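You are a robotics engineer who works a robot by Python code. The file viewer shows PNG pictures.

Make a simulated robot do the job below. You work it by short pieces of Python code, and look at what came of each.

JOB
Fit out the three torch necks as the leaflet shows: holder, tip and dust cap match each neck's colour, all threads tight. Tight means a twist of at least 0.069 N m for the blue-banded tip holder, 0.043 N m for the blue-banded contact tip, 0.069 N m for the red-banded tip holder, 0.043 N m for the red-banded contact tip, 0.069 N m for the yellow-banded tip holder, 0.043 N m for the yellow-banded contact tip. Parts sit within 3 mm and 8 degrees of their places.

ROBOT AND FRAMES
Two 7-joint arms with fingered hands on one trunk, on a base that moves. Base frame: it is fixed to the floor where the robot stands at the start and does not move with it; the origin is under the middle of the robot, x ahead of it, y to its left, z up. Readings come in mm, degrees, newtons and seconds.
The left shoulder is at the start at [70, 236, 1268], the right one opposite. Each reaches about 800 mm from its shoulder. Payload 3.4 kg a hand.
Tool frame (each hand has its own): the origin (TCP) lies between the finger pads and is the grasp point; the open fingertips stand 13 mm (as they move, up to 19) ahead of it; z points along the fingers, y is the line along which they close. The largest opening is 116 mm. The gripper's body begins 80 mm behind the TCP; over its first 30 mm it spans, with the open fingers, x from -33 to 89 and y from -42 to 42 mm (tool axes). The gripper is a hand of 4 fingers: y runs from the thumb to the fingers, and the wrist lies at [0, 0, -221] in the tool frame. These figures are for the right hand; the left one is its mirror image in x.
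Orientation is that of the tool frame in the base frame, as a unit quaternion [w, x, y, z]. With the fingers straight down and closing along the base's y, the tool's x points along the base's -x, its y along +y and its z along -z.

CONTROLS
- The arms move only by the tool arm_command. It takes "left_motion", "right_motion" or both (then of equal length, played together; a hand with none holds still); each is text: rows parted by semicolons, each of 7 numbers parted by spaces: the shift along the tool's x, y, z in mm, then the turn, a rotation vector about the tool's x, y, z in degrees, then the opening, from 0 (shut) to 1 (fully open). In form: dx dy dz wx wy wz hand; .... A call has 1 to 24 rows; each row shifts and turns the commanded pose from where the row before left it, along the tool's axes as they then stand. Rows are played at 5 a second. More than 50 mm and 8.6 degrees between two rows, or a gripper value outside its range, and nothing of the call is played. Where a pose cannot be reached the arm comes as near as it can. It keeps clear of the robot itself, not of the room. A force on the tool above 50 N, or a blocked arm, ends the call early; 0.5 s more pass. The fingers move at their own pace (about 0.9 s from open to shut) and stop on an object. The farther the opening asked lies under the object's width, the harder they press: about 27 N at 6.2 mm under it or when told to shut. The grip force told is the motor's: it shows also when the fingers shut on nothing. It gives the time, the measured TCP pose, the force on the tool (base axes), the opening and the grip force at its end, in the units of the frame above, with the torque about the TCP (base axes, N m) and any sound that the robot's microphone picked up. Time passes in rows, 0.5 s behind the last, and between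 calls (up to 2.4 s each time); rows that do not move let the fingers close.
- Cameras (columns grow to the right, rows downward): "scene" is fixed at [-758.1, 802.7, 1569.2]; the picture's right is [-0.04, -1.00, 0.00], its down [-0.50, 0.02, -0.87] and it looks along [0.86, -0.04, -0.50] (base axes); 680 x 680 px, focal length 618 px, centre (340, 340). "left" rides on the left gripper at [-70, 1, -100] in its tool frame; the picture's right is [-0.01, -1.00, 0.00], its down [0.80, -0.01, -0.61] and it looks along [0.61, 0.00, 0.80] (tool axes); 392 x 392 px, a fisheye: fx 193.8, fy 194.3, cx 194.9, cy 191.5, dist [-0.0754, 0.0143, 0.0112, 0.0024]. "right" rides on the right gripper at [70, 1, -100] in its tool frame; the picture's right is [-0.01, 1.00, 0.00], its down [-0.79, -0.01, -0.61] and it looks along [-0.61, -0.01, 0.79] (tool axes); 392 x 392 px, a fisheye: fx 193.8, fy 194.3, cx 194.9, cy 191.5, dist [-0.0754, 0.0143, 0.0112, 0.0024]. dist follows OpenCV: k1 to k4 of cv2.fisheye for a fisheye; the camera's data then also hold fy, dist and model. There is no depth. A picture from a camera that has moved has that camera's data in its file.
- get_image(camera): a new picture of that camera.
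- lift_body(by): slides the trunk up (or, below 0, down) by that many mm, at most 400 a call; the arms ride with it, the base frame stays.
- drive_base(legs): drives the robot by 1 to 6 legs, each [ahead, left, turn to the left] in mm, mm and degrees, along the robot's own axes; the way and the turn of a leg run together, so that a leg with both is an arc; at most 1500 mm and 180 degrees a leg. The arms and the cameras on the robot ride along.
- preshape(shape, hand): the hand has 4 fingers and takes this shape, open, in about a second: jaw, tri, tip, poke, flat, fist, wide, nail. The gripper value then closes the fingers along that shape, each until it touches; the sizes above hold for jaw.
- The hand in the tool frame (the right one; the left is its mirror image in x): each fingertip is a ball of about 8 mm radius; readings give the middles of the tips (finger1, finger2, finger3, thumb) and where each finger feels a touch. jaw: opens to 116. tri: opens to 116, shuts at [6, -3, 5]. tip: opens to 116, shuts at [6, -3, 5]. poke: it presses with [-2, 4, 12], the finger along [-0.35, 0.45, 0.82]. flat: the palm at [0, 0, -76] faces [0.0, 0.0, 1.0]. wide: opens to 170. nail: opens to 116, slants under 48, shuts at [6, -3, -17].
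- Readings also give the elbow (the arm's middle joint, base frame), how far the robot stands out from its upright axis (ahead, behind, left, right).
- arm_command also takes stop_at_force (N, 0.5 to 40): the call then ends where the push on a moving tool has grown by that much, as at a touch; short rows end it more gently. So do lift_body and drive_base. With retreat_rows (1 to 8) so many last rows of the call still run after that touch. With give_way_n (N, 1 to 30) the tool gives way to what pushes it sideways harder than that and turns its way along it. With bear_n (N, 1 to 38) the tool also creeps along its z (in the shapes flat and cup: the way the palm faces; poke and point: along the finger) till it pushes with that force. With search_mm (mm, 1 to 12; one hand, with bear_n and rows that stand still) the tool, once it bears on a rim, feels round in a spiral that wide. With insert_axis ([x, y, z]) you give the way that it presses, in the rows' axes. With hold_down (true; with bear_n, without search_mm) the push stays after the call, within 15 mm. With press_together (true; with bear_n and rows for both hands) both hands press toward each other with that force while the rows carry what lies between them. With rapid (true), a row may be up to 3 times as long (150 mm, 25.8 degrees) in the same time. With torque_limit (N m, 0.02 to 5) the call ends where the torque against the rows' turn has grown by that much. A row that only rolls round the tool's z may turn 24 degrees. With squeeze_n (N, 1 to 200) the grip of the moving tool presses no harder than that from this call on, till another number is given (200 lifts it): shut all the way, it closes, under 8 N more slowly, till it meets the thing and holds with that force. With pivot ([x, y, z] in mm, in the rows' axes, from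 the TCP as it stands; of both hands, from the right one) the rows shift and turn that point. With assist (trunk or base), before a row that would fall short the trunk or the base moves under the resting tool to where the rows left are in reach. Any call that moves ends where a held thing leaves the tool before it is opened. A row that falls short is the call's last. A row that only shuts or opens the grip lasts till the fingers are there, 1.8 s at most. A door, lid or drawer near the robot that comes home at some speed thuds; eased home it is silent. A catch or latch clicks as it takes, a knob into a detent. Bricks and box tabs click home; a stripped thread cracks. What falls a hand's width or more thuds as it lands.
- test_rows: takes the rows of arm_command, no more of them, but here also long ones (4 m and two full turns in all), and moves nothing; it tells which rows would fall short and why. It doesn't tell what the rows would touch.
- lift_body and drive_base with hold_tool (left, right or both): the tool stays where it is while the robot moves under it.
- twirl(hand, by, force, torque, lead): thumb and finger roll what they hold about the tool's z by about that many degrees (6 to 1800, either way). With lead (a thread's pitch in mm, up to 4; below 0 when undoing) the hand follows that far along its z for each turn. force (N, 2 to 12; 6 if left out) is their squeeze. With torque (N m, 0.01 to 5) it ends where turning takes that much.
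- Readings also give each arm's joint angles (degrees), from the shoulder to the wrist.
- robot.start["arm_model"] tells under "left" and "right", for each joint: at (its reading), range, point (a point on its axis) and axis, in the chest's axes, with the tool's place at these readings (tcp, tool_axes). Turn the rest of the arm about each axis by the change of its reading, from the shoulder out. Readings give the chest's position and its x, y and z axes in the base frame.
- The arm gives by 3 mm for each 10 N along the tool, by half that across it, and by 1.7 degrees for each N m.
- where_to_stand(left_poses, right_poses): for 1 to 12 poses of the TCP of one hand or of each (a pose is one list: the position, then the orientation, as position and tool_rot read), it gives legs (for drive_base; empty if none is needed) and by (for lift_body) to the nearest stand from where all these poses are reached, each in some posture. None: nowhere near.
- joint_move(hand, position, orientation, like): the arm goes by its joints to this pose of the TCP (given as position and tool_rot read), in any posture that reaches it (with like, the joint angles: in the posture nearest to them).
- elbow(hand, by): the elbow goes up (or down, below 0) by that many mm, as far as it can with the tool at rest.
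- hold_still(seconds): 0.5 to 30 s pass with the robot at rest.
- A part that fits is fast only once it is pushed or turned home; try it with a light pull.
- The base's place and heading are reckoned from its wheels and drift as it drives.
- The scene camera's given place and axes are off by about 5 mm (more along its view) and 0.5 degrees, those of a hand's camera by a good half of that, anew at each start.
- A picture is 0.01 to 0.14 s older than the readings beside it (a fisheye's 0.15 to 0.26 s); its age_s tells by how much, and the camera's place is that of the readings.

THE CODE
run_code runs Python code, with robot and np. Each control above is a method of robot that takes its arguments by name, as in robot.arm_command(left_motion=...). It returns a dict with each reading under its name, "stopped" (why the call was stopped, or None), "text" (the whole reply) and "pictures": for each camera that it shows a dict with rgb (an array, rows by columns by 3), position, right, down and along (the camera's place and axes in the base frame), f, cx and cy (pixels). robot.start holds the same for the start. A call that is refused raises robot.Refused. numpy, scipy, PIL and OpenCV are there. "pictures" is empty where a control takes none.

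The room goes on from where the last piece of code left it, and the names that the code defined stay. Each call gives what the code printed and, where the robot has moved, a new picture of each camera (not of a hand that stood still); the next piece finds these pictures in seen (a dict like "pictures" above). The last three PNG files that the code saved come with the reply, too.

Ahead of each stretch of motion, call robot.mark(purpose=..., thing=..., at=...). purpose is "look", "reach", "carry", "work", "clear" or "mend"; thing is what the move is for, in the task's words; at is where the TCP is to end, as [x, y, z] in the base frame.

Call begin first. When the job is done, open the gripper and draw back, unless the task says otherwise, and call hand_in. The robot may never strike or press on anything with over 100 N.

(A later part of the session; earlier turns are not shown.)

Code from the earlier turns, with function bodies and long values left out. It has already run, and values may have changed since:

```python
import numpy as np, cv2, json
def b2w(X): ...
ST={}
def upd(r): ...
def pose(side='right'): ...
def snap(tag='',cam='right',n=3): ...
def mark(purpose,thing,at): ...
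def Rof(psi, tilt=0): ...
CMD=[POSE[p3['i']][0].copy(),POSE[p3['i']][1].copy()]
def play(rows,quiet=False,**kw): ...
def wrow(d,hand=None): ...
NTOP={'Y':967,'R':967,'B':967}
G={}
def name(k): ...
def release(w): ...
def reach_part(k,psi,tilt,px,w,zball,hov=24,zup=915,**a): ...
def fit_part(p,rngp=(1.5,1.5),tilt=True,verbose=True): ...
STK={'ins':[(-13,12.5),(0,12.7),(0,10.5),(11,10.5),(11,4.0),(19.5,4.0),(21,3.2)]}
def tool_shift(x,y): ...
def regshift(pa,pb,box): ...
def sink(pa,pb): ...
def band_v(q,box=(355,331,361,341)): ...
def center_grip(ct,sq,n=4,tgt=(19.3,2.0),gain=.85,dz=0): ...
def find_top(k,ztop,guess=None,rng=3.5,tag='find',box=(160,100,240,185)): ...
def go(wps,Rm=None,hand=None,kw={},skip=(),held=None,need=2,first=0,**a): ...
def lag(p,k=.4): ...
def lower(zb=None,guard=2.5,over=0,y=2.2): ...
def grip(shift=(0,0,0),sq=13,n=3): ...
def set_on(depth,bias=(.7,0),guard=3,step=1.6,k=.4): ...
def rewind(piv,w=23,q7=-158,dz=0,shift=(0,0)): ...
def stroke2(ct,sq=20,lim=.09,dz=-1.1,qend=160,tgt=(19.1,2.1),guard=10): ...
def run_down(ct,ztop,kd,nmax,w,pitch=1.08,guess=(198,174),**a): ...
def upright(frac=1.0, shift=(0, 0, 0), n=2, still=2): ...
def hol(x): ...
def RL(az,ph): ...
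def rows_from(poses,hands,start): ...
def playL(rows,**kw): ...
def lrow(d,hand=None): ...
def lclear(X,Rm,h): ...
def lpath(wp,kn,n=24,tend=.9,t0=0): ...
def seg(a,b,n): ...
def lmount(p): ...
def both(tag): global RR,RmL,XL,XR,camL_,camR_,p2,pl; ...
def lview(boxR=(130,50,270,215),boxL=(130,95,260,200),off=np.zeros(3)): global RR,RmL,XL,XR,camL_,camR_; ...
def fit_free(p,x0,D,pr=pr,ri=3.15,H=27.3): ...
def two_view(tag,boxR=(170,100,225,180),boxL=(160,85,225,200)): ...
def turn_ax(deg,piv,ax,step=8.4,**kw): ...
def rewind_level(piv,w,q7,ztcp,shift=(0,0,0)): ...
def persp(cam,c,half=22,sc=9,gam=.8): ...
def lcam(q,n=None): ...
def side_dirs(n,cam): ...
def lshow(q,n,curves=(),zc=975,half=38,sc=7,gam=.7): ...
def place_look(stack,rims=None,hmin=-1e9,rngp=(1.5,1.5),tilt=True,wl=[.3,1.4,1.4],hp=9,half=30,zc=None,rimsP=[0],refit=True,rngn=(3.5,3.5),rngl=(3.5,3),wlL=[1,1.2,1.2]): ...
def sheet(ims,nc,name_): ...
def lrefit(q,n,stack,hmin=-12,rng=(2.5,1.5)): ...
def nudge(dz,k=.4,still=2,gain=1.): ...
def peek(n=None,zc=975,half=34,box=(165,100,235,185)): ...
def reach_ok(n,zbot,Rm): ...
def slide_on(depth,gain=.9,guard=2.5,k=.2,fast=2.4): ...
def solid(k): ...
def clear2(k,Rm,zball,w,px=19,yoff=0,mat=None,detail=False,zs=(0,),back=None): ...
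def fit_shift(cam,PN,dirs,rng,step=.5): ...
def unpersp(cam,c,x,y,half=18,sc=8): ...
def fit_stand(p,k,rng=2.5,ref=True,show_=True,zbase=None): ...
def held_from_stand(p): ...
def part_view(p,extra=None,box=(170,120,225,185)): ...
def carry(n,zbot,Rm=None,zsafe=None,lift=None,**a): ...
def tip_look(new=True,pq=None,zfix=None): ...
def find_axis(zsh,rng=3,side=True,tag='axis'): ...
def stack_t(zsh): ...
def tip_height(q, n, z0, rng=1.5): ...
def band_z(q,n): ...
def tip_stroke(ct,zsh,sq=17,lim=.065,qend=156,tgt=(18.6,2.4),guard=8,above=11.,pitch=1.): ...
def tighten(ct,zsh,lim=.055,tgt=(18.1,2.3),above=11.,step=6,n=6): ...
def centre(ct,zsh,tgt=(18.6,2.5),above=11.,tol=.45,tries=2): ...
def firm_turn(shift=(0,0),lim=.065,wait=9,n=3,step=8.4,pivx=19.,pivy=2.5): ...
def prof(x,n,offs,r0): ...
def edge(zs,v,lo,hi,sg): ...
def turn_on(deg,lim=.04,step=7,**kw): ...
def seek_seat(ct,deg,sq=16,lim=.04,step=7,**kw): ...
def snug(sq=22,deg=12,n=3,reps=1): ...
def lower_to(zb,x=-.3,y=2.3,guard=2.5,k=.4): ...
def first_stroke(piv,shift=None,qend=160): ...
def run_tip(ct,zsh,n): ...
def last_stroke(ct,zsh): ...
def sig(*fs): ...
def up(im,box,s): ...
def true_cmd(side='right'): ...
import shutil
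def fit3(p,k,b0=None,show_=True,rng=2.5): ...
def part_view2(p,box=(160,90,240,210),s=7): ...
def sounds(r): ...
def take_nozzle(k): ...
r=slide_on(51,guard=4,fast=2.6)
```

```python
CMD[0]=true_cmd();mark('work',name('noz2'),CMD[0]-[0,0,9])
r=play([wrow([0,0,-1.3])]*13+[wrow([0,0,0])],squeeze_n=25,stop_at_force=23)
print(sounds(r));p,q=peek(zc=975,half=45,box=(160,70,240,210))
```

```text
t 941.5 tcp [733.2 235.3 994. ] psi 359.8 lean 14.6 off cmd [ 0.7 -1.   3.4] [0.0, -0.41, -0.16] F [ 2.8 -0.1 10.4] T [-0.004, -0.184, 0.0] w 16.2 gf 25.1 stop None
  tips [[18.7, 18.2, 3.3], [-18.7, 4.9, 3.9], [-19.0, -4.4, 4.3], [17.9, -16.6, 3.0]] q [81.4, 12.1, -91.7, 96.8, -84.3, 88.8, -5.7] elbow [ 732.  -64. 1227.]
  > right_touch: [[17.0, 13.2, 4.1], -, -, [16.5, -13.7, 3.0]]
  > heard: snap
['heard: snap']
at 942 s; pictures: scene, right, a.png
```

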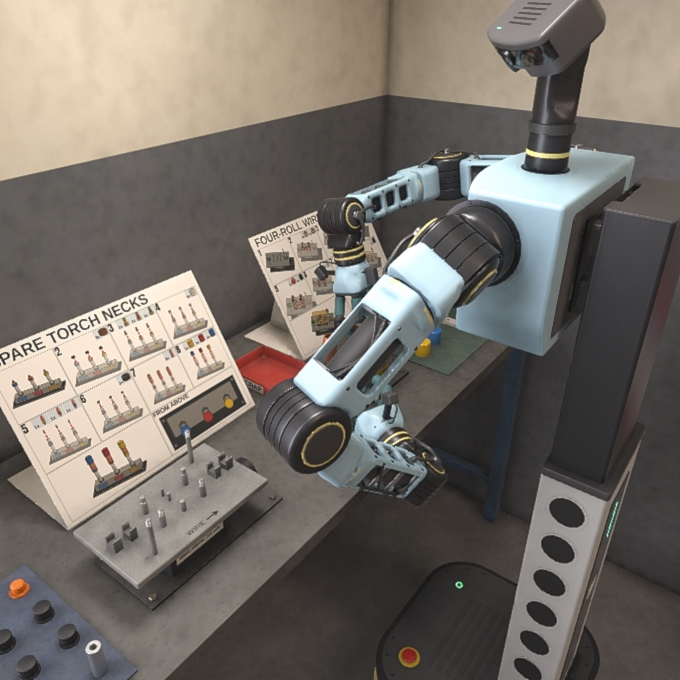

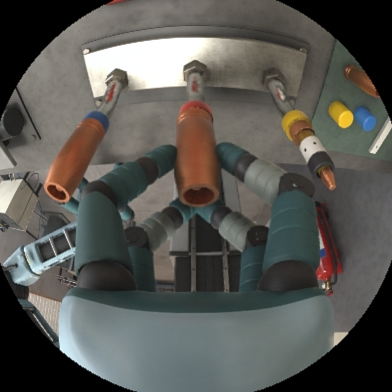

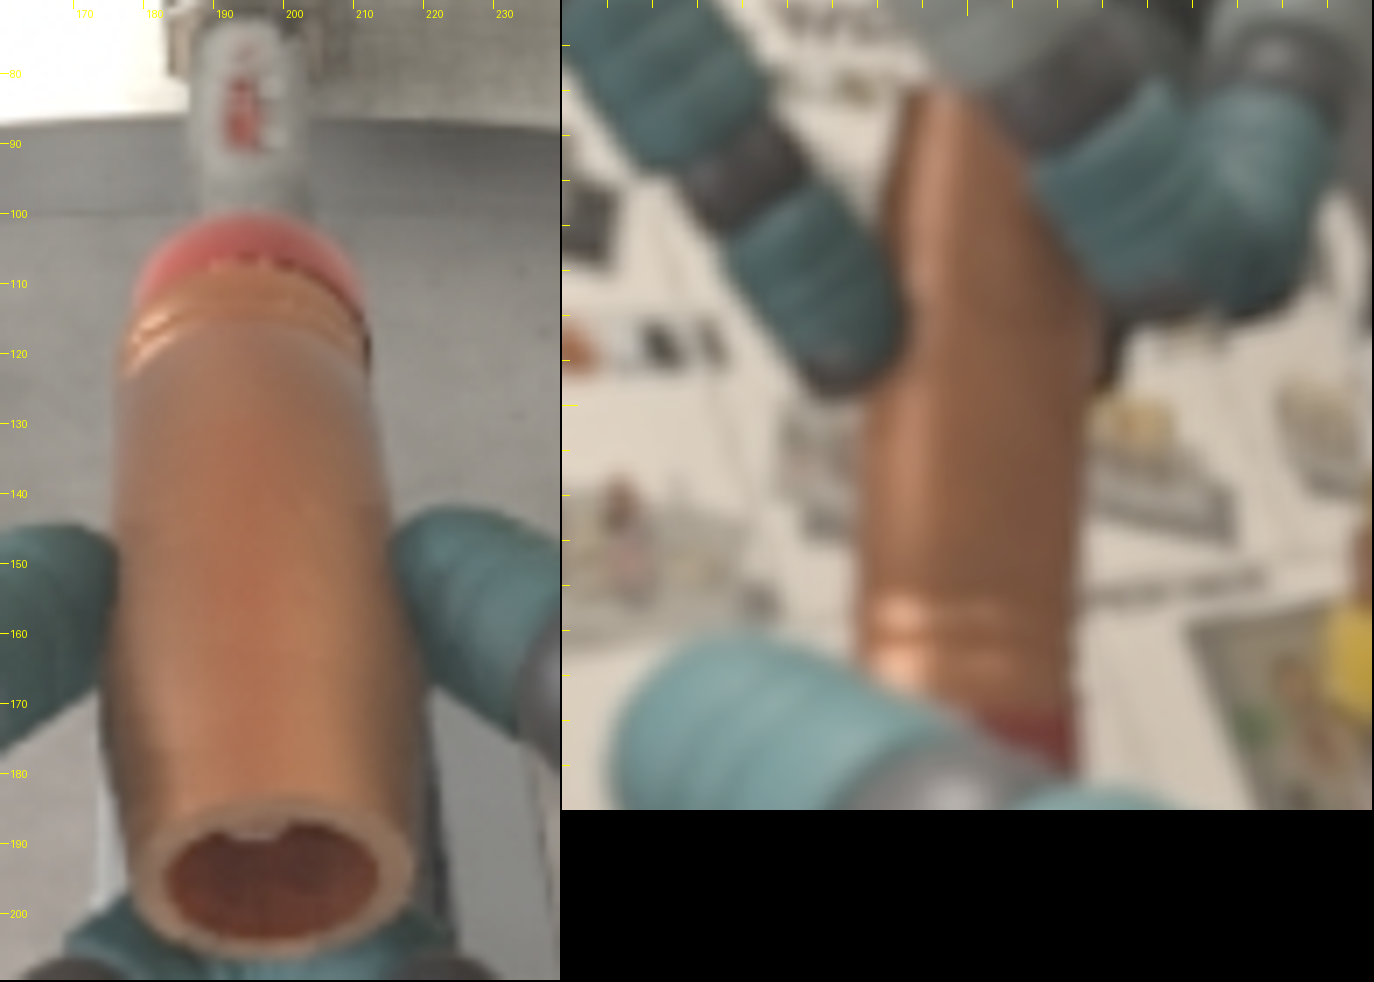

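```python
r=play([wrow([0,0,2.0])]*3+[wrow([0,0,1.2])]+[wrow([0,0,0])]*2,squeeze_n=18);print(sounds(r))
p,q=peek(zc=975,half=45,box=(160,70,240,210))
```

```text
t 943.0 tcp [733.8 235.2 996.3] psi 360.0 lean 15.1 off cmd [ 1.3 -1.1 -1.5] [0.01, 0.11, -0.01] F [ 2.3  1.3 -4. ] T [0.037, 0.018, 0.02] w 15.1 gf 17.8 stop None
  tips [[19.0, 17.2, 4.6], [-18.7, 4.9, 3.9], [-19.0, -4.4, 4.3], [18.7, -18.0, 3.1]] q [81.5, 12.2, -91.5, 97.1, -83.8, 89.1, -5.6] elbow [ 729.  -67. 1228.]
  > right_mean force: [1.1, 3.06, -2.41]
  > right_touch: [[16.8, 12.6, 4.8], -, -, [17.7, -13.7, 4.2]]
[]
at 943 s; pictures: scene, a.png
```

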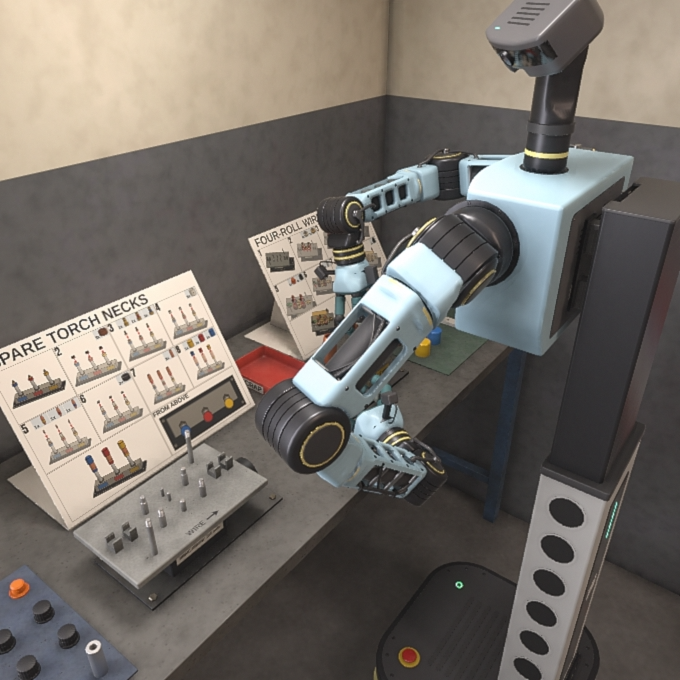

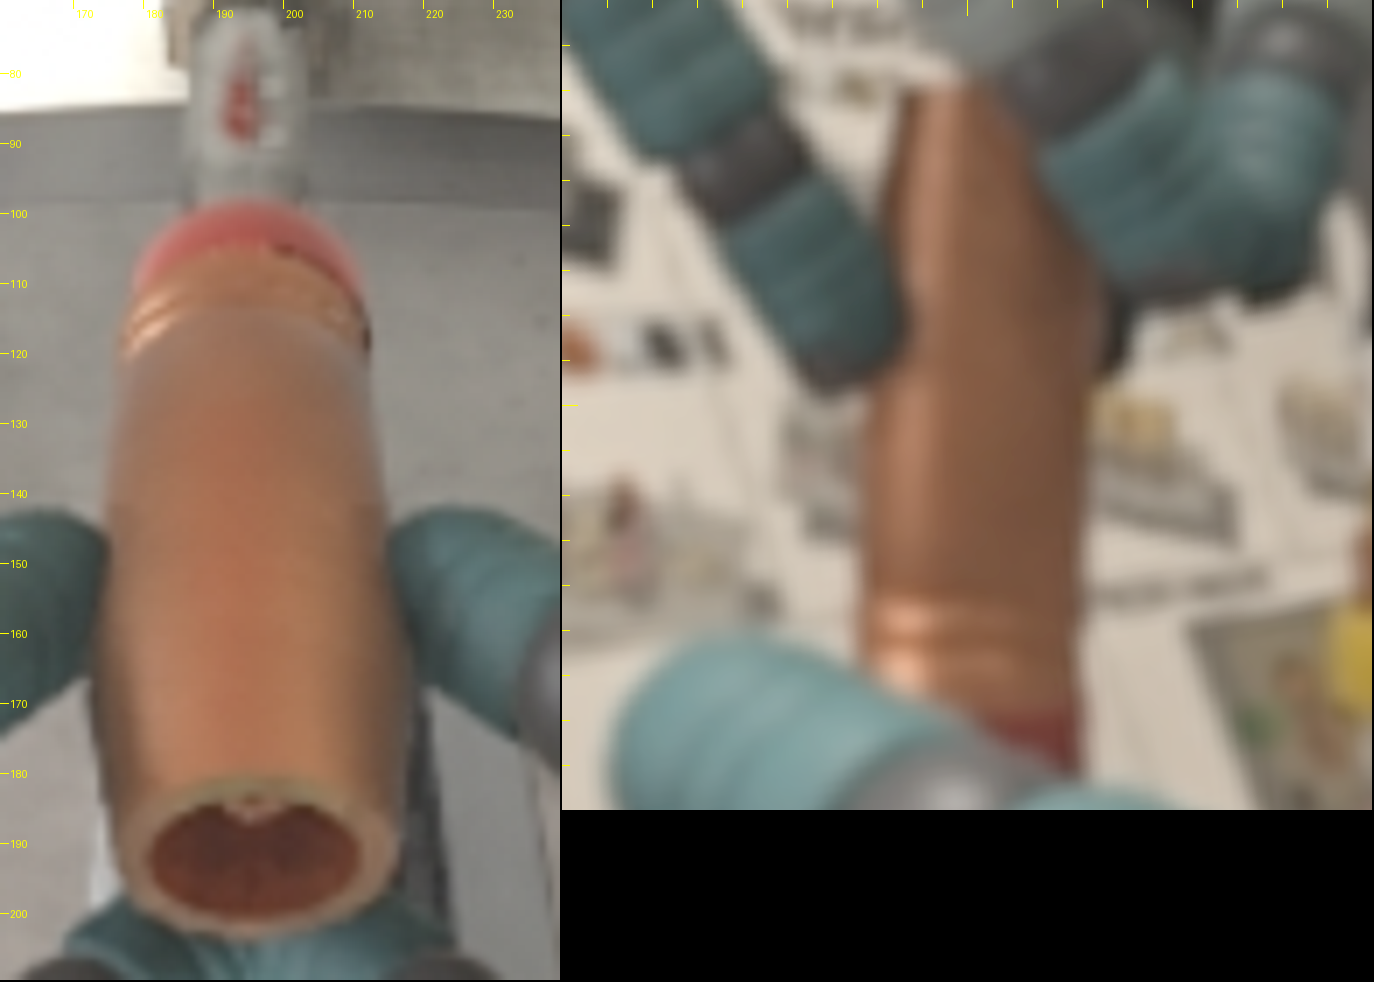

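```python
release(42);NTOP['R']=1012.5;p,q=peek(zc=985,half=45,box=(160,70,240,210));CMD[0]=true_cmd()
k='noz3'
for t in (15,20):
    print('t%2d    '%t,' '.join('%3.0f'%min(v for j,v in clear2(k,Rof(ps_,t),867,42,detail=True,zs=(0,15,30,60)).items() if j!='mat') for ps_ in range(320,401,10)))
print(clear2(k,Rof(360,15),867,42,detail=True,zs=(0,15,30,60)))
```

```text
t15      14  15  18  16  14  14  15  15  14
t20      18  18  18  16  14  14  15  18  17
{'cR': np.float64(14.054964741502062), 'cB': np.float64(27.0377225987248), 'cY': np.float64(20.484232032757387), 'mat': np.float64(37.59999999999991)}
at 945 s; pictures: scene, right, a.png
```

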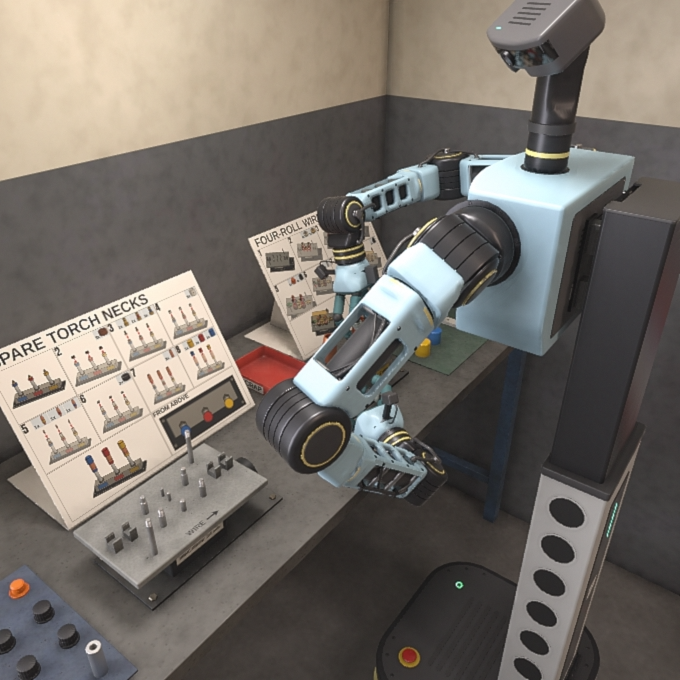

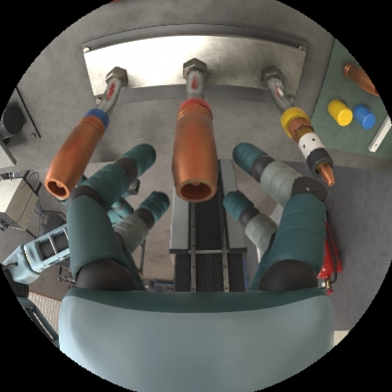

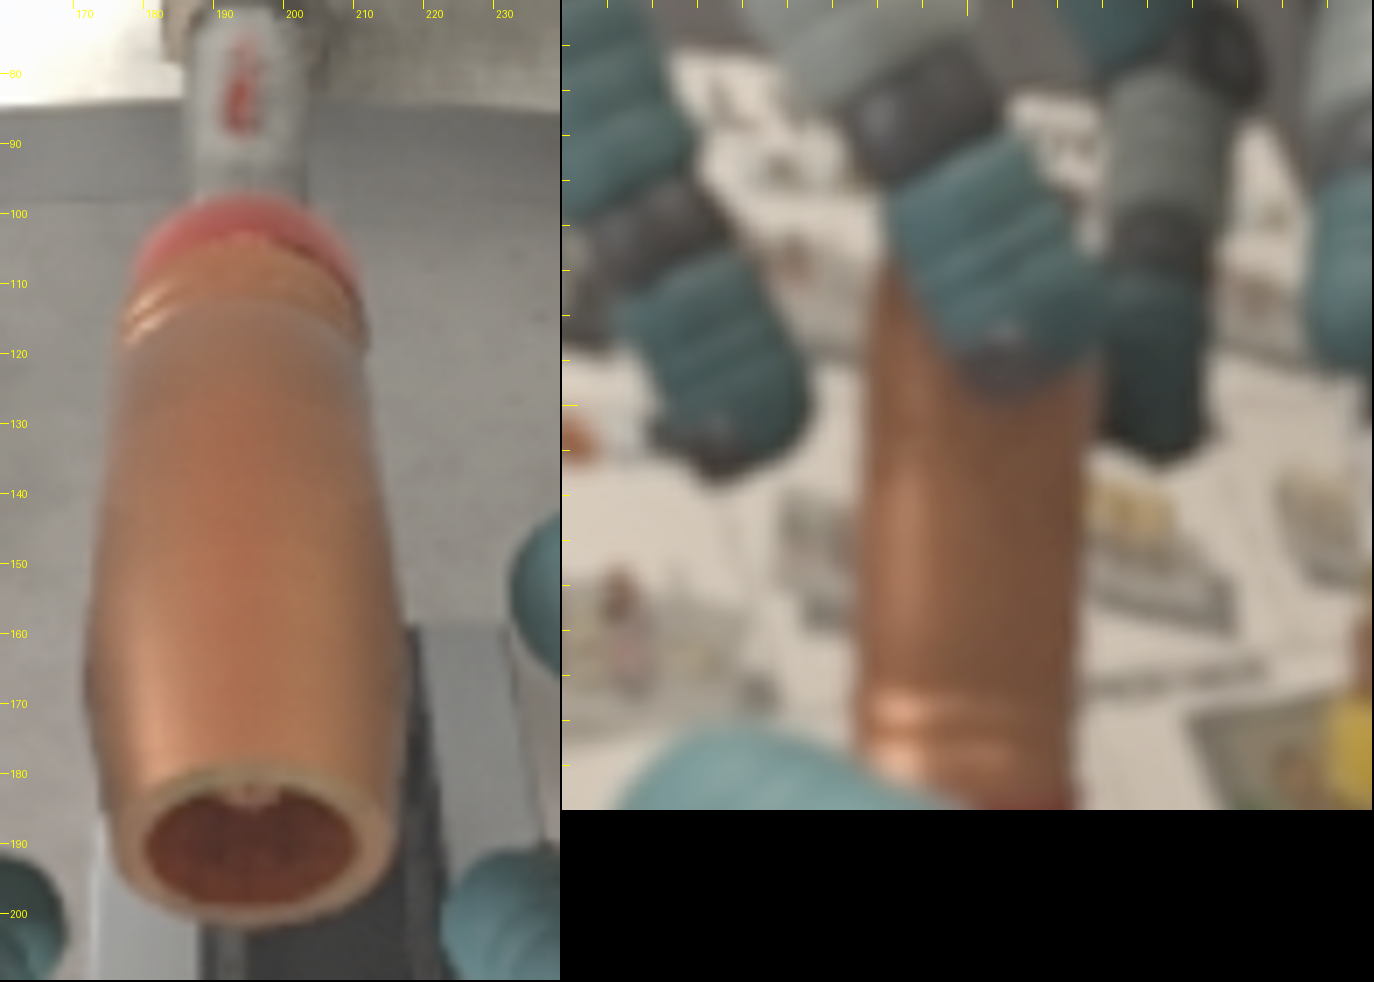

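```python
p=reach_part('noz3',345,15,19,42,867,hov=35,zup=965,first=3)
print(true_cmd(),CMD[0]);shutil.copy('a.png','b.png');fit_stand(p,'noz3',ref=False,rng=4);b3,off3=fit3(p,'noz3')
```

```text
rows 12 clear 21.7 ('R', 3)
t 948.1 tcp [785.    3.  912.9] psi 345.0 lean 15.0 off cmd [-0.1  0.6  1.2] [-0.4, 0.06, -0.0] F [-0.5  0.1 -0.5] T [-0.001, -0.014, -0.03] w 43.2 gf 0.1 stop None
  tips [[19.0, 29.2, 3.8], [-19.5, 28.1, 4.6], [-19.8, -28.8, 4.0], [20.1, -28.5, 4.4]] q [72.6, 51.3, -94.0, 103.2, -91.1, 81.7, -23.7] elbow [ 646. -233. 1212.]
  > right_mean force: [0.22, 0.16, -0.15]
noz3 seen [801.5  -1.4 891.4] vs map [-0.   0.6] radii [10.6  7.8] score 5.4 pinch [801.8  -0.2 903.5]
[785.1   2.4 912.2] [785.    2.4 911.7]
noz3 at [801.5  -1.4 824.4] vs map [0.  0.6] 4.5 | from pinch: x -0.14 y 1.22 pinch z 904.2
noz3 at [802.2  -1.6 825.3] 4.50 | from pinch: x 0.51 y 1.21 pinch above base 78.9
at 948 s; pictures: scene, right, b.png, a.png
```

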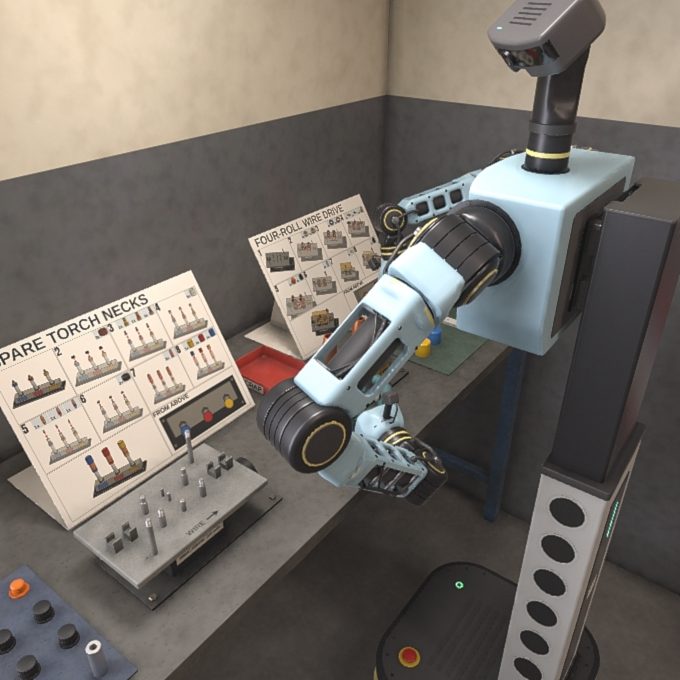

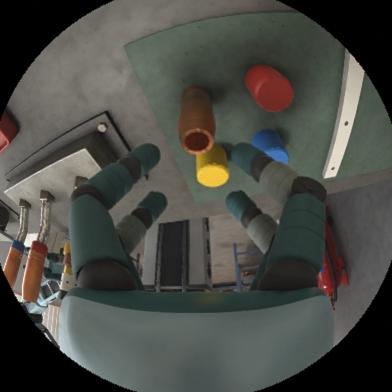

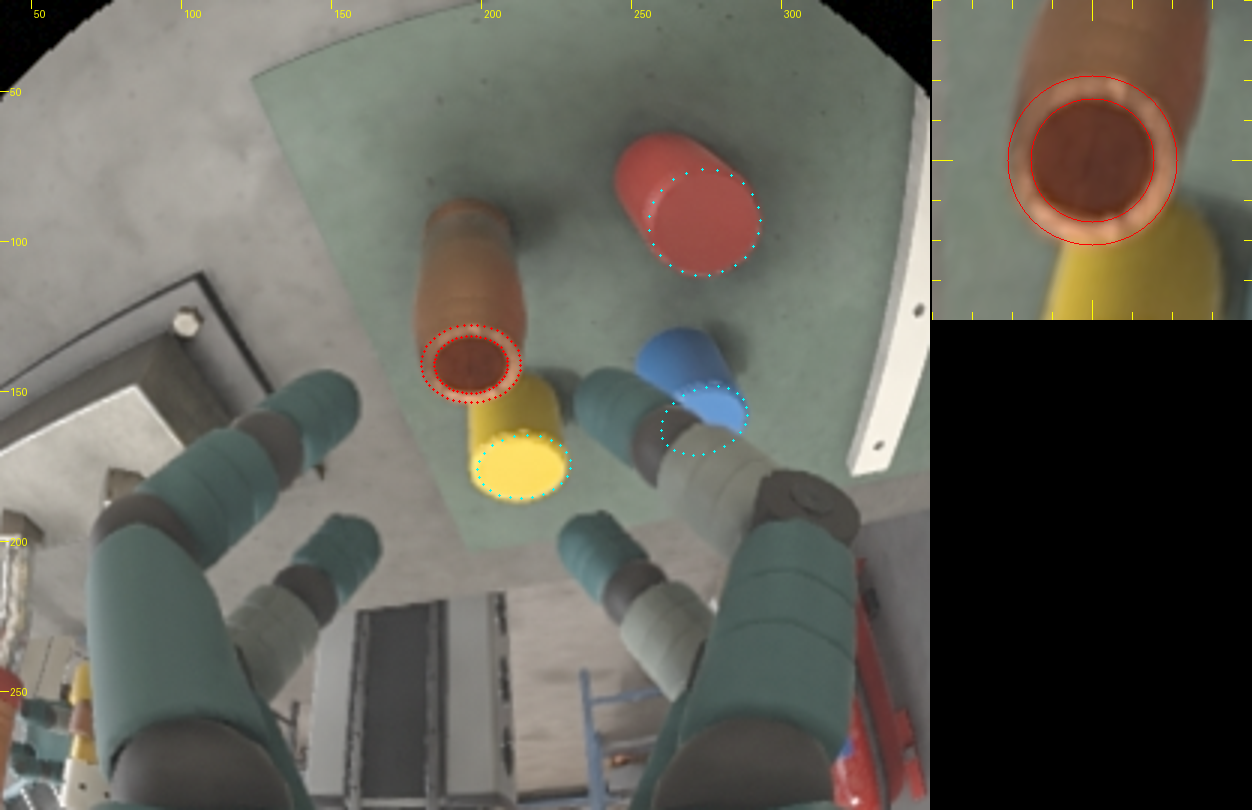

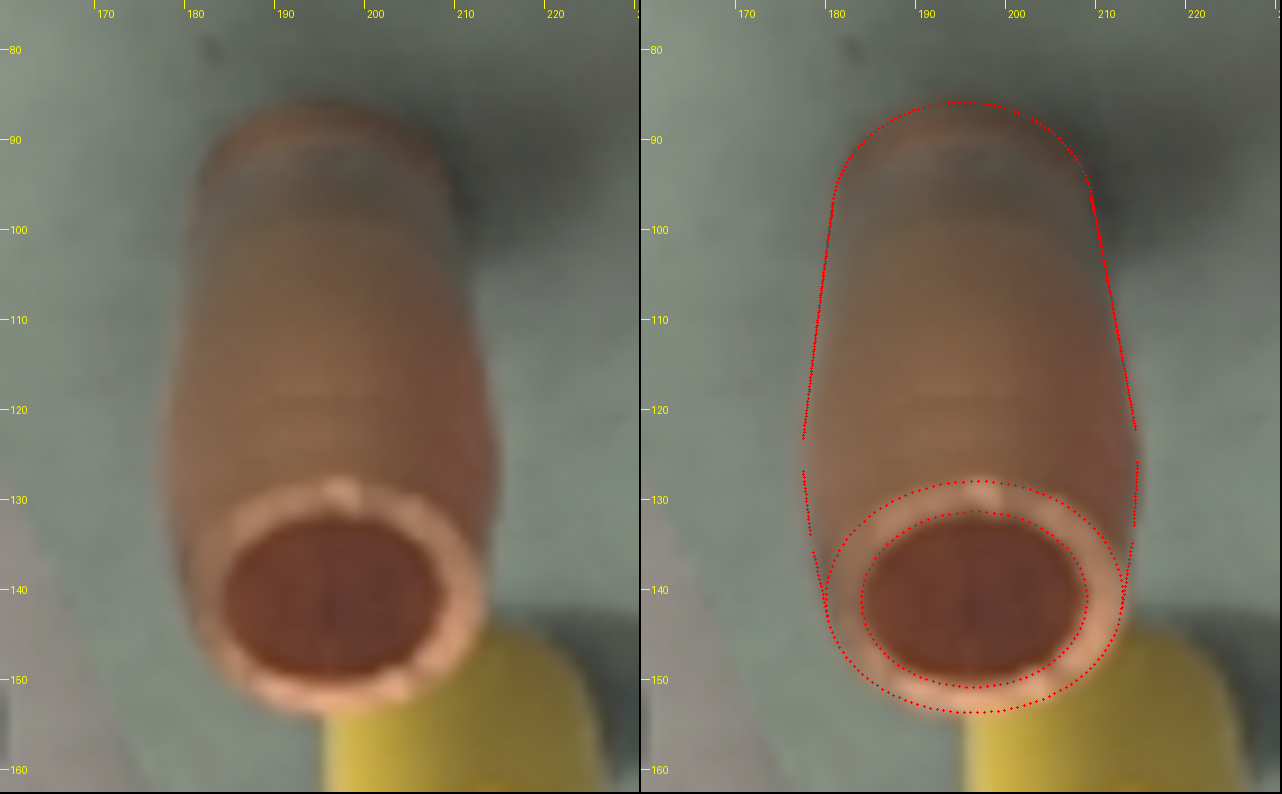

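```python
k='noz3';CMD[0]=true_cmd();G['b'],G['off']=b3,np.array([.2,1.2])
lower_to(867.5,x=.2,y=1.2)
p=snap('at '+k);fit_stand(p,k,ref=False,rng=3,show_=False);b,off=fit3(p,k);G['b']=b
s=off-[.2,1.3]
if not ST['stopped'] and np.abs(s).max()<2.2:
    s=np.where(np.abs(s)>.4,s*.9,0)
    p=grip(tool_shift(*s),sq=12,n=5);G['p']=p
    b,off=fit3(p,k);G['b']=b;held_from_stand(p);fit_part(p,tilt=True);sheet(part_view2(p),2,'a.png');print(reach_ok('Y',1013,Rof(360,15)))
```

```text
move [  0.1   0.7 -35.6] lag [0.2 1.9 1.1]
t 950.2 tcp [784.9   3.7 876. ] psi 345.0 lean 15.0 off cmd [-0.5 -0.6 -1.2] [-0.4, 0.06, -0.0] F [ 0.5 -0.3  0.9] T [0.02, -0.009, -0.01] w 43.2 gf 0.0 stop None
  tips [[19.0, 29.2, 3.8], [-19.5, 28.1, 4.6], [-19.8, -28.8, 4.0], [20.1, -28.5, 4.4]] q [69.1, 49.1, -95.5, 99.4, -93.7, 77.9, -25.1] elbow [ 646. -223. 1192.]
  > right_mean force: [-0.02, 0.08, -0.38]
noz3 at [802.6  -2.4 824.4] vs map [ 1.1 -0.4] 4.3 | from pinch: x 1.53 y 2.46 pinch z 867.5
noz3 at [802.2  -2.3 824. ] 4.31 | from pinch: x 1.08 y 2.48 pinch above base 43.5
t 953.2 tcp [784.1   1.7 876.1] psi 345.0 lean 15.0 off cmd [-1.8 -1.3 -1.1] [-0.4, 0.06, -0.0] F [ 0.4  0.2 -0.4] T [-0.03, -0.011, 0.01] w 15.9 gf 9.6 stop None
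  tips [[19.3, 21.1, 4.7], [-18.9, 6.3, 4.6], [-19.6, -6.5, 5.0], [18.6, -21.6, 4.0]] q [69.1, 49.4, -95.5, 99.4, -93.7, 77.8, -25.4] elbow [ 645. -224. 1194.]
  > right_mean force: [0.04, -0.1, 0.34]
  > right_touch: [[17.7, 13.7, 4.6], -, -, -]
noz3 at [802.1  -2.8 825.1] 4.20 | from pinch: x 0.81 y 0.63 pinch above base 42.8
in hand: top [13.56, 0.8, -19.28] bot [31.15, 0.1, 45.36] tilt in tool [15.  -0.6] tilt in world [0.3 0.1] 4.0
every row is in reach
at 953 s; pictures: scene, right, a.png
```

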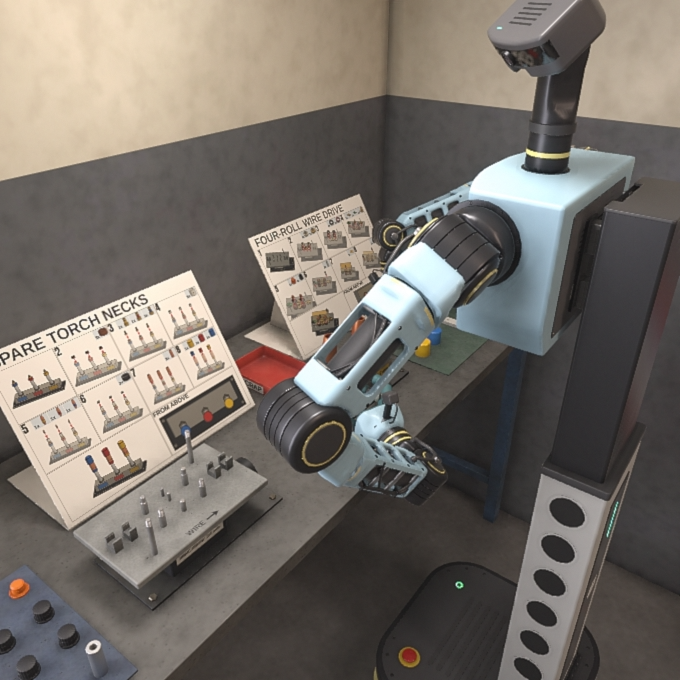

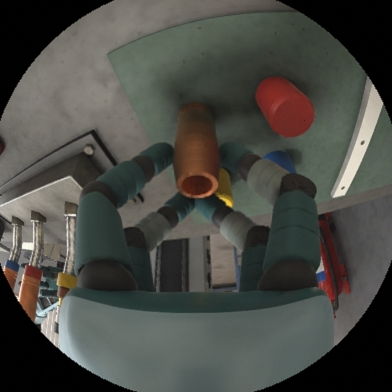

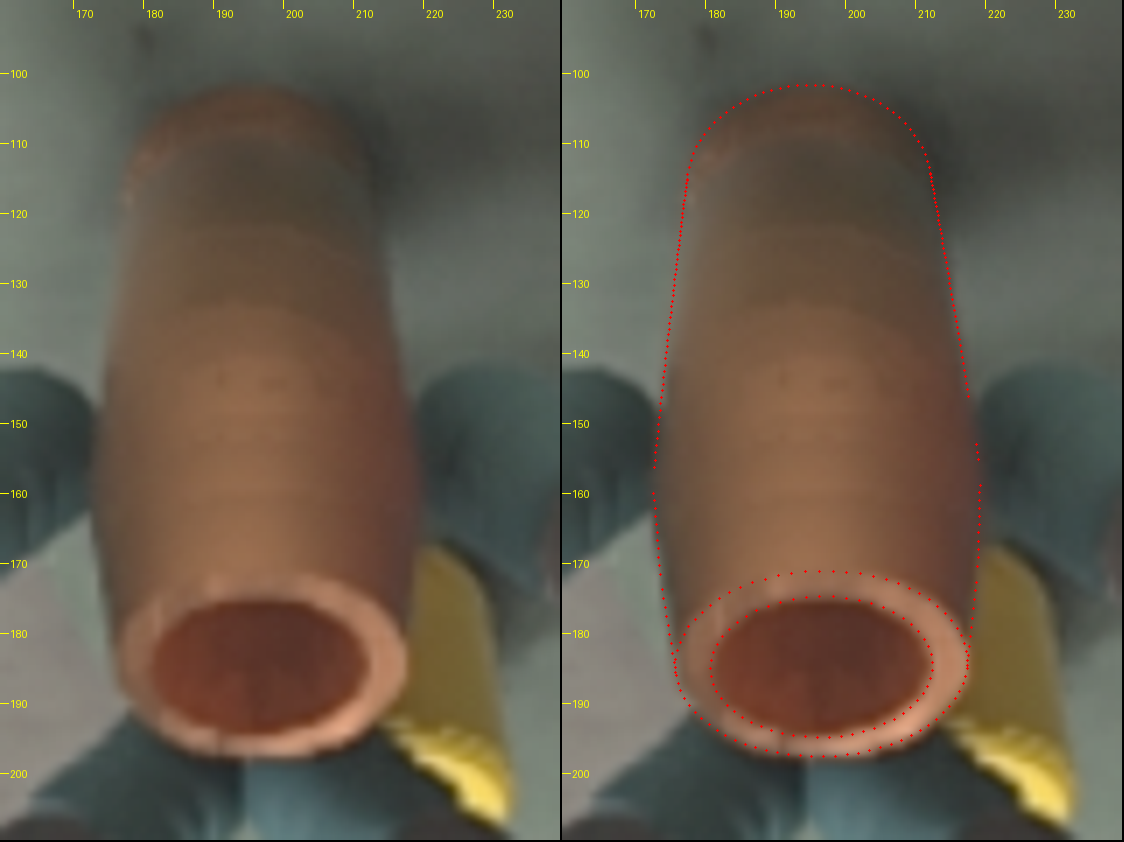

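```python
for i in range(4):
    upd(robot.hold_still(seconds=.5));print(ST['right_gripper_force'],ST['right_grip_width'],ST['right_fingertips'],ST.get('right_touch'))
    t=ST.get('right_touch')
    if ST['right_gripper_force']>11 and t and t[0] and t[3]: break
p=snap('grip noz3');G['p']=p;b,off=fit3(p,'noz3');G['b']=b;held_from_stand(p);fit_part(p,tilt=True);sheet(part_view2(p),2,'a.png')
```

```text
11.9 15.9 [[19.1, 17.5, 4.1], [-19.1, 5.6, 4.4], [-19.1, -5.9, 3.6], [18.8, -19.6, 4.0]] [[17.7, 12.8, 4.1], None, None, [19.5, -12.7, 4.4]]
noz3 at [802.2  -2.2 825. ] 4.18 | from pinch: x 0.76 y 0.03 pinch above base 42.6
in hand: top [13.48, 0.24, -19.45] bot [30.89, -0.54, 45.25] tilt in tool [14.9 -0.7] tilt in world [0.1 0.2] 4.0
at 954 s; pictures: scene, a.png
```

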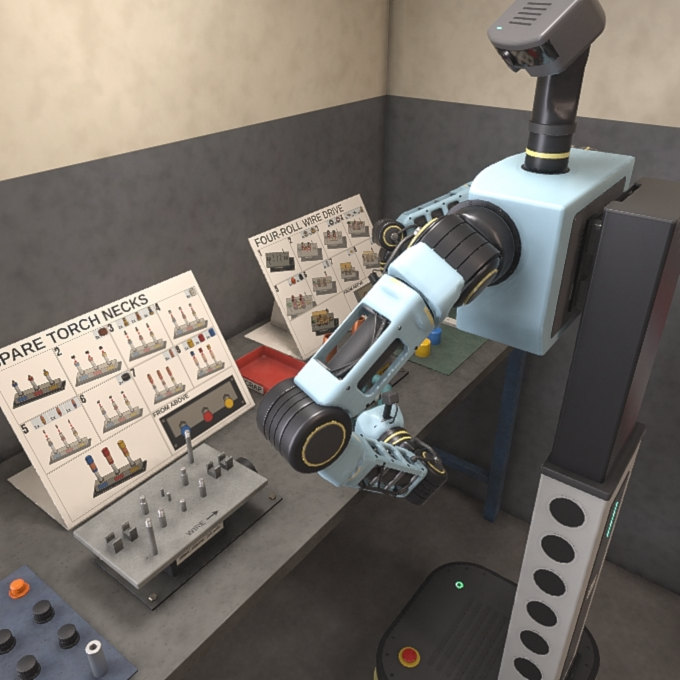

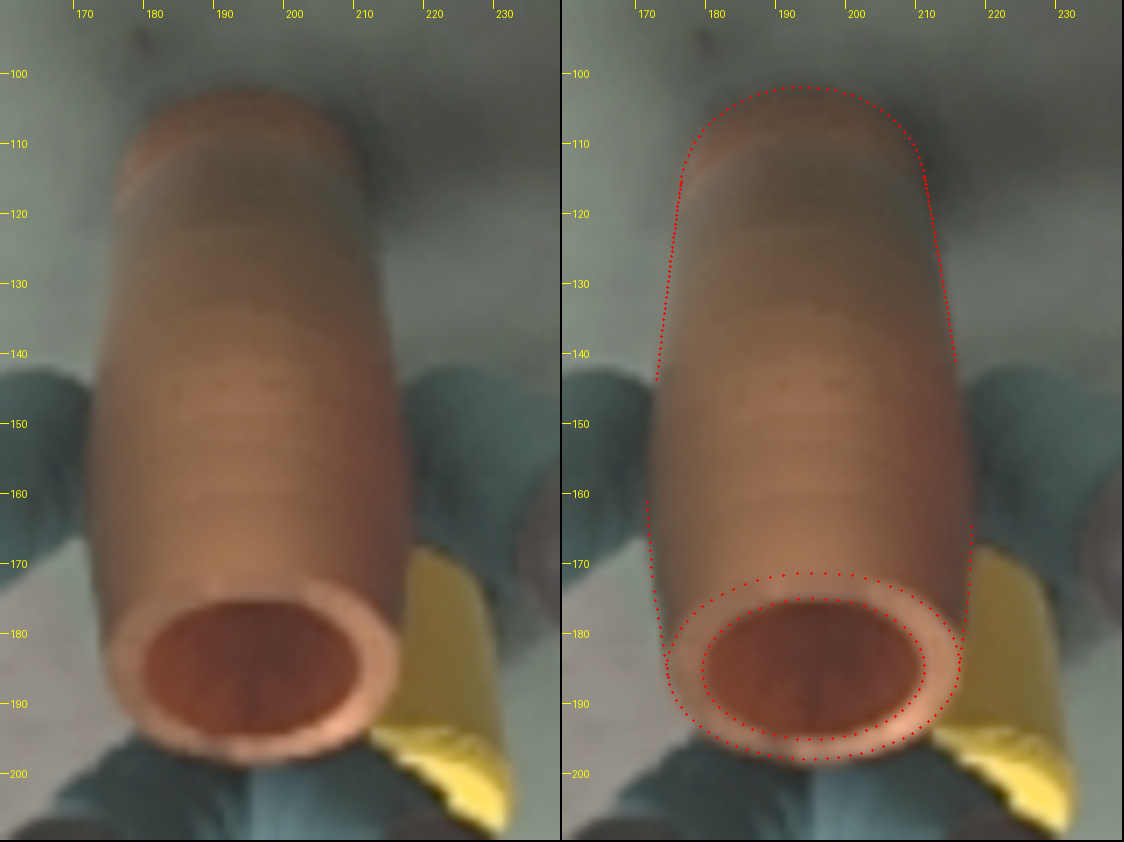

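```python
CMD[0]=true_cmd()
carry('Y',1013,Rm=Rof(360,15),lift=1005,zsafe=1036)
place_look(STK['blk'],rims=[2,6,8,9],tilt=True,rngp=(1.5,1.5),zc=1005,half=32,hp=40,rngl=(1.5,0));print(true_cmd(),CMD[0])
```

```text
rows 11 clear 0.4 ('Y', 10)
t 957.0 tcp [ 730.1  145.8 1065.2] psi 0.0 lean 15.3 off cmd [ 1.4 -0.2  0.5] [-0.04, 0.27, 0.05] F [-0.5 -0.4 -0.1] T [-0.015, -0.013, 0.01] w 16.1 gf 12.4 stop None
  tips [[19.1, 17.5, 4.1], [-19.1, 5.6, 4.4], [-19.1, -5.9, 3.6], [18.8, -19.6, 4.0]] q [86.4, 30.6, -84.7, 112.4, -76.5, 96.5, -7.2] elbow [ 713. -149. 1256.]
  > right_mean force: [-0.38, -0.01, -0.63]
  > right_touch: [[18.1, 13.1, 3.9], -, -, [18.7, -13.3, 4.5]]
left refit 0.21 -2.0 -0.32
in hand: top [13.72, 0.54, -19.45] bot [31.01, -0.69, 45.27] tilt in tool [14.8 -1.1] tilt in world [-0.3  1. ] 4.5
right: neck vs map [0.2 0.1] 4.2 err x -0.71 (corr -0.89) y 0.82 | left: err 0.03 (right says -1.05) dz 0.51 score 4.7 | bottom z 1014.1 | joint err [ 0.1 -0.7] tool 0.14 0.71
[ 728.7  146.3 1064.3] [ 728.7  146.  1064.7]
at 957 s; pictures: scene, right, a.png
```

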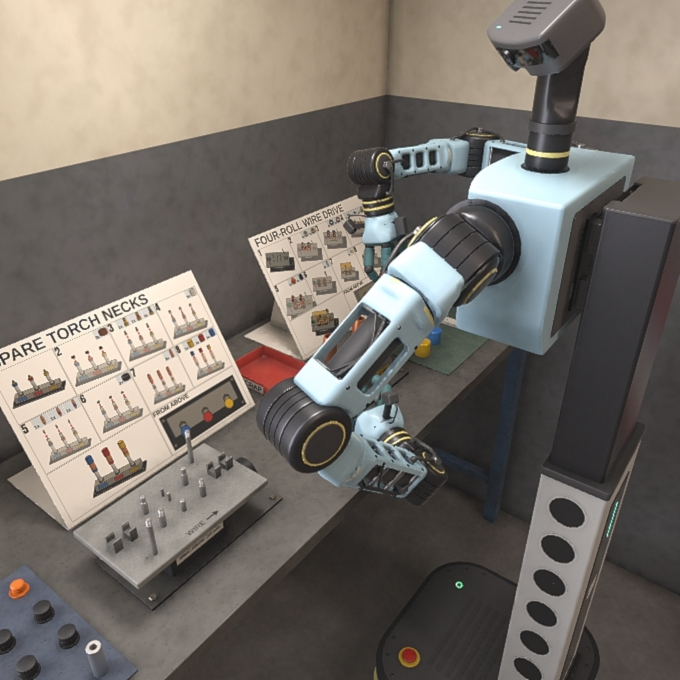

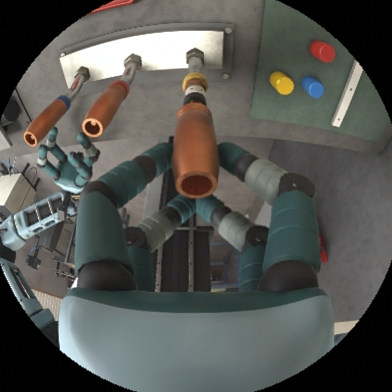

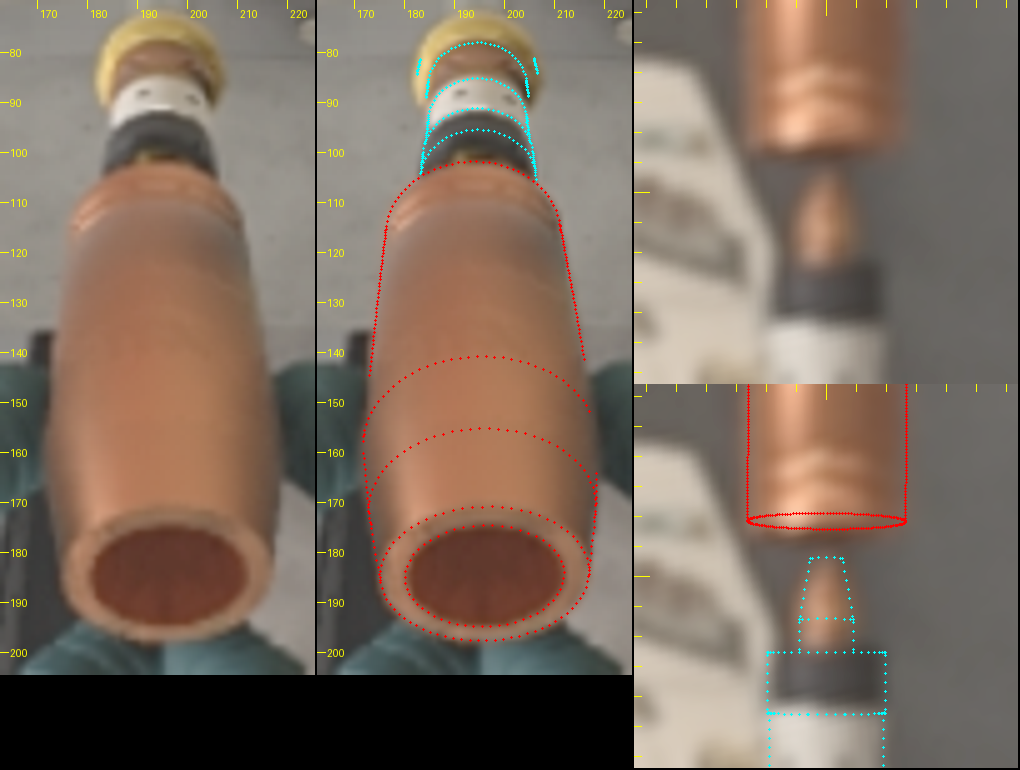

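```python
G['err']=tool_shift(.2,.6)
nudge(14.5);print(ST['stopped'],pose()[0],ST['right_gripper_force'],ST['right_touch'])
place_look(STK['blk'],rims=[2,6,8],tilt=True,rngp=(1,1),zc=995,half=32,hp=40,rngl=(1.5,0))
```

```text
lag [1.1 0.9 0.8]
None [ 730.2  144.4 1050.8] 12.1 [[18.3, 12.2, 3.8], None, None, [19.7, -13.4, 4.9]]
left refit 0.11 1.5 -0.38
in hand: top [13.71, 0.55, -19.45] bot [30.91, -0.66, 45.3] tilt in tool [14.7 -1. ] tilt in world [-0.4  1. ] 4.4
right: neck vs map [0.2 0.1] 4.6 err x -0.80 (corr -0.97) y 0.01 | left: err -0.38 (right says -0.66) dz 0.50 score 4.9 | bottom z 999.7 | joint err [-0.6  0. ] tool -0.61 -0.03
at 958 s; pictures: scene, right, a.png
```

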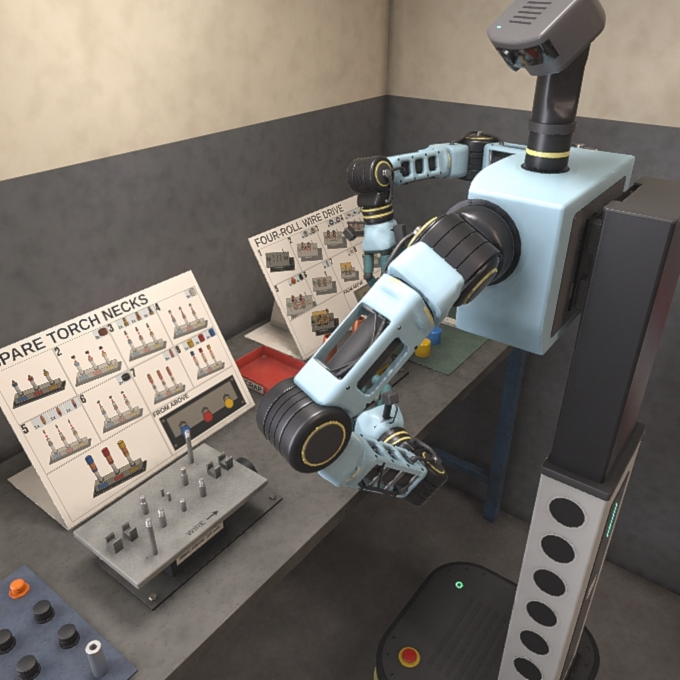

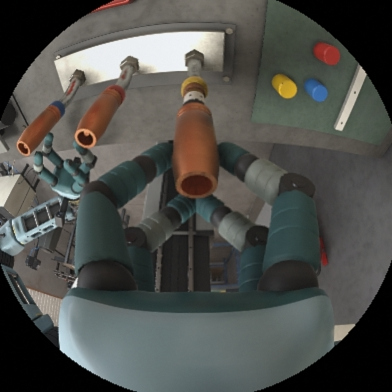

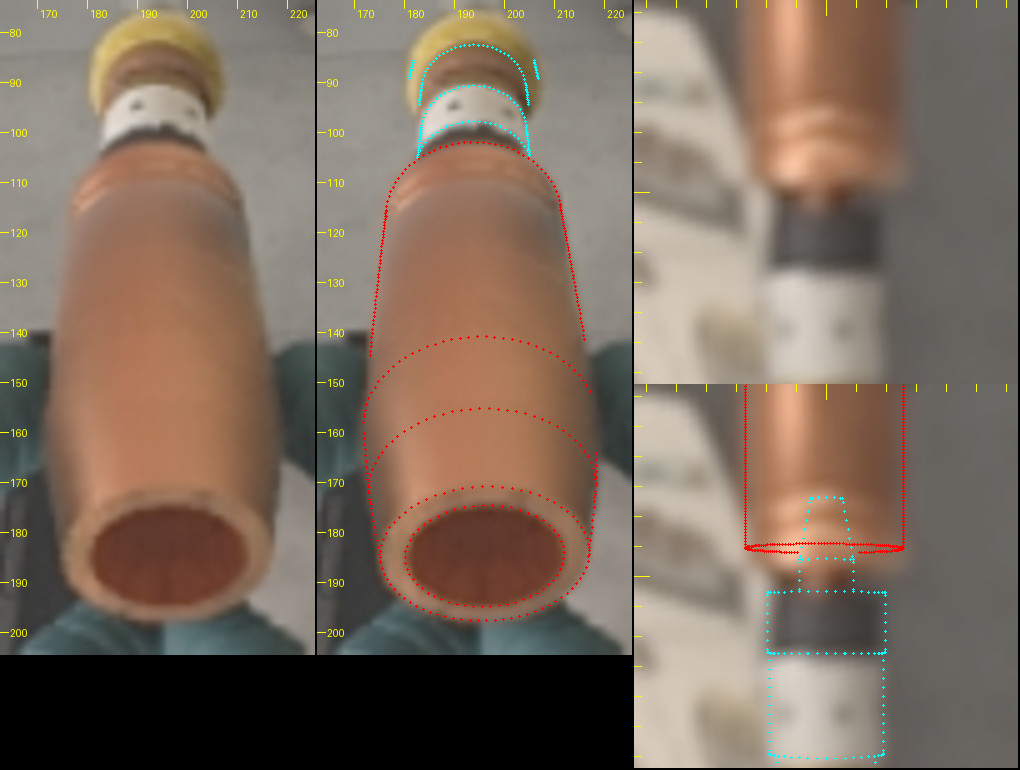

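```python
G['err']=np.array([-.1,.3,0])
r=slide_on(50,guard=4,fast=2.6);print(sounds(r));p,q=peek(zc=975,half=45,box=(160,70,240,210))
```

```text
lag [ 0.  -0.2  0.4]
  (cmd was [ 729.9  146.3 1001. ] )
t 963.1 tcp [ 730.2  145.5 1008.7] psi 0.0 lean 15.3 off cmd [0. 0. 0.] [-0.04, 0.27, 0.05] F [ 0.4  0.2 -4.1] T [0.019, 0.055, -0.01] w 14.9 gf 12.3 stop stopped in row 22 (right hand): the force on the tool changed by as much as was asked; the commanded pose now lies on the row's line, as far along as the tool got
  tips [[19.1, 17.5, 4.1], [-19.1, 5.6, 4.4], [-19.1, -5.9, 3.6], [18.8, -19.6, 4.0]] q [82.7, 30.7, -90.7, 111.5, -82.4, 90.7, -9.4] elbow [ 708. -152. 1235.]
  > right_touch: [[18.1, 11.3, 3.7], -, -, [18.6, -14.5, 3.9]]
  > stopped in row 22 (right hand): the force on the tool changed by as much as was asked; the commanded pose now lies on the row's line, as far along as the tool got
bottom [748.1 146.1 956.9]
[]
at 963 s; pictures: scene, right, a.png
```

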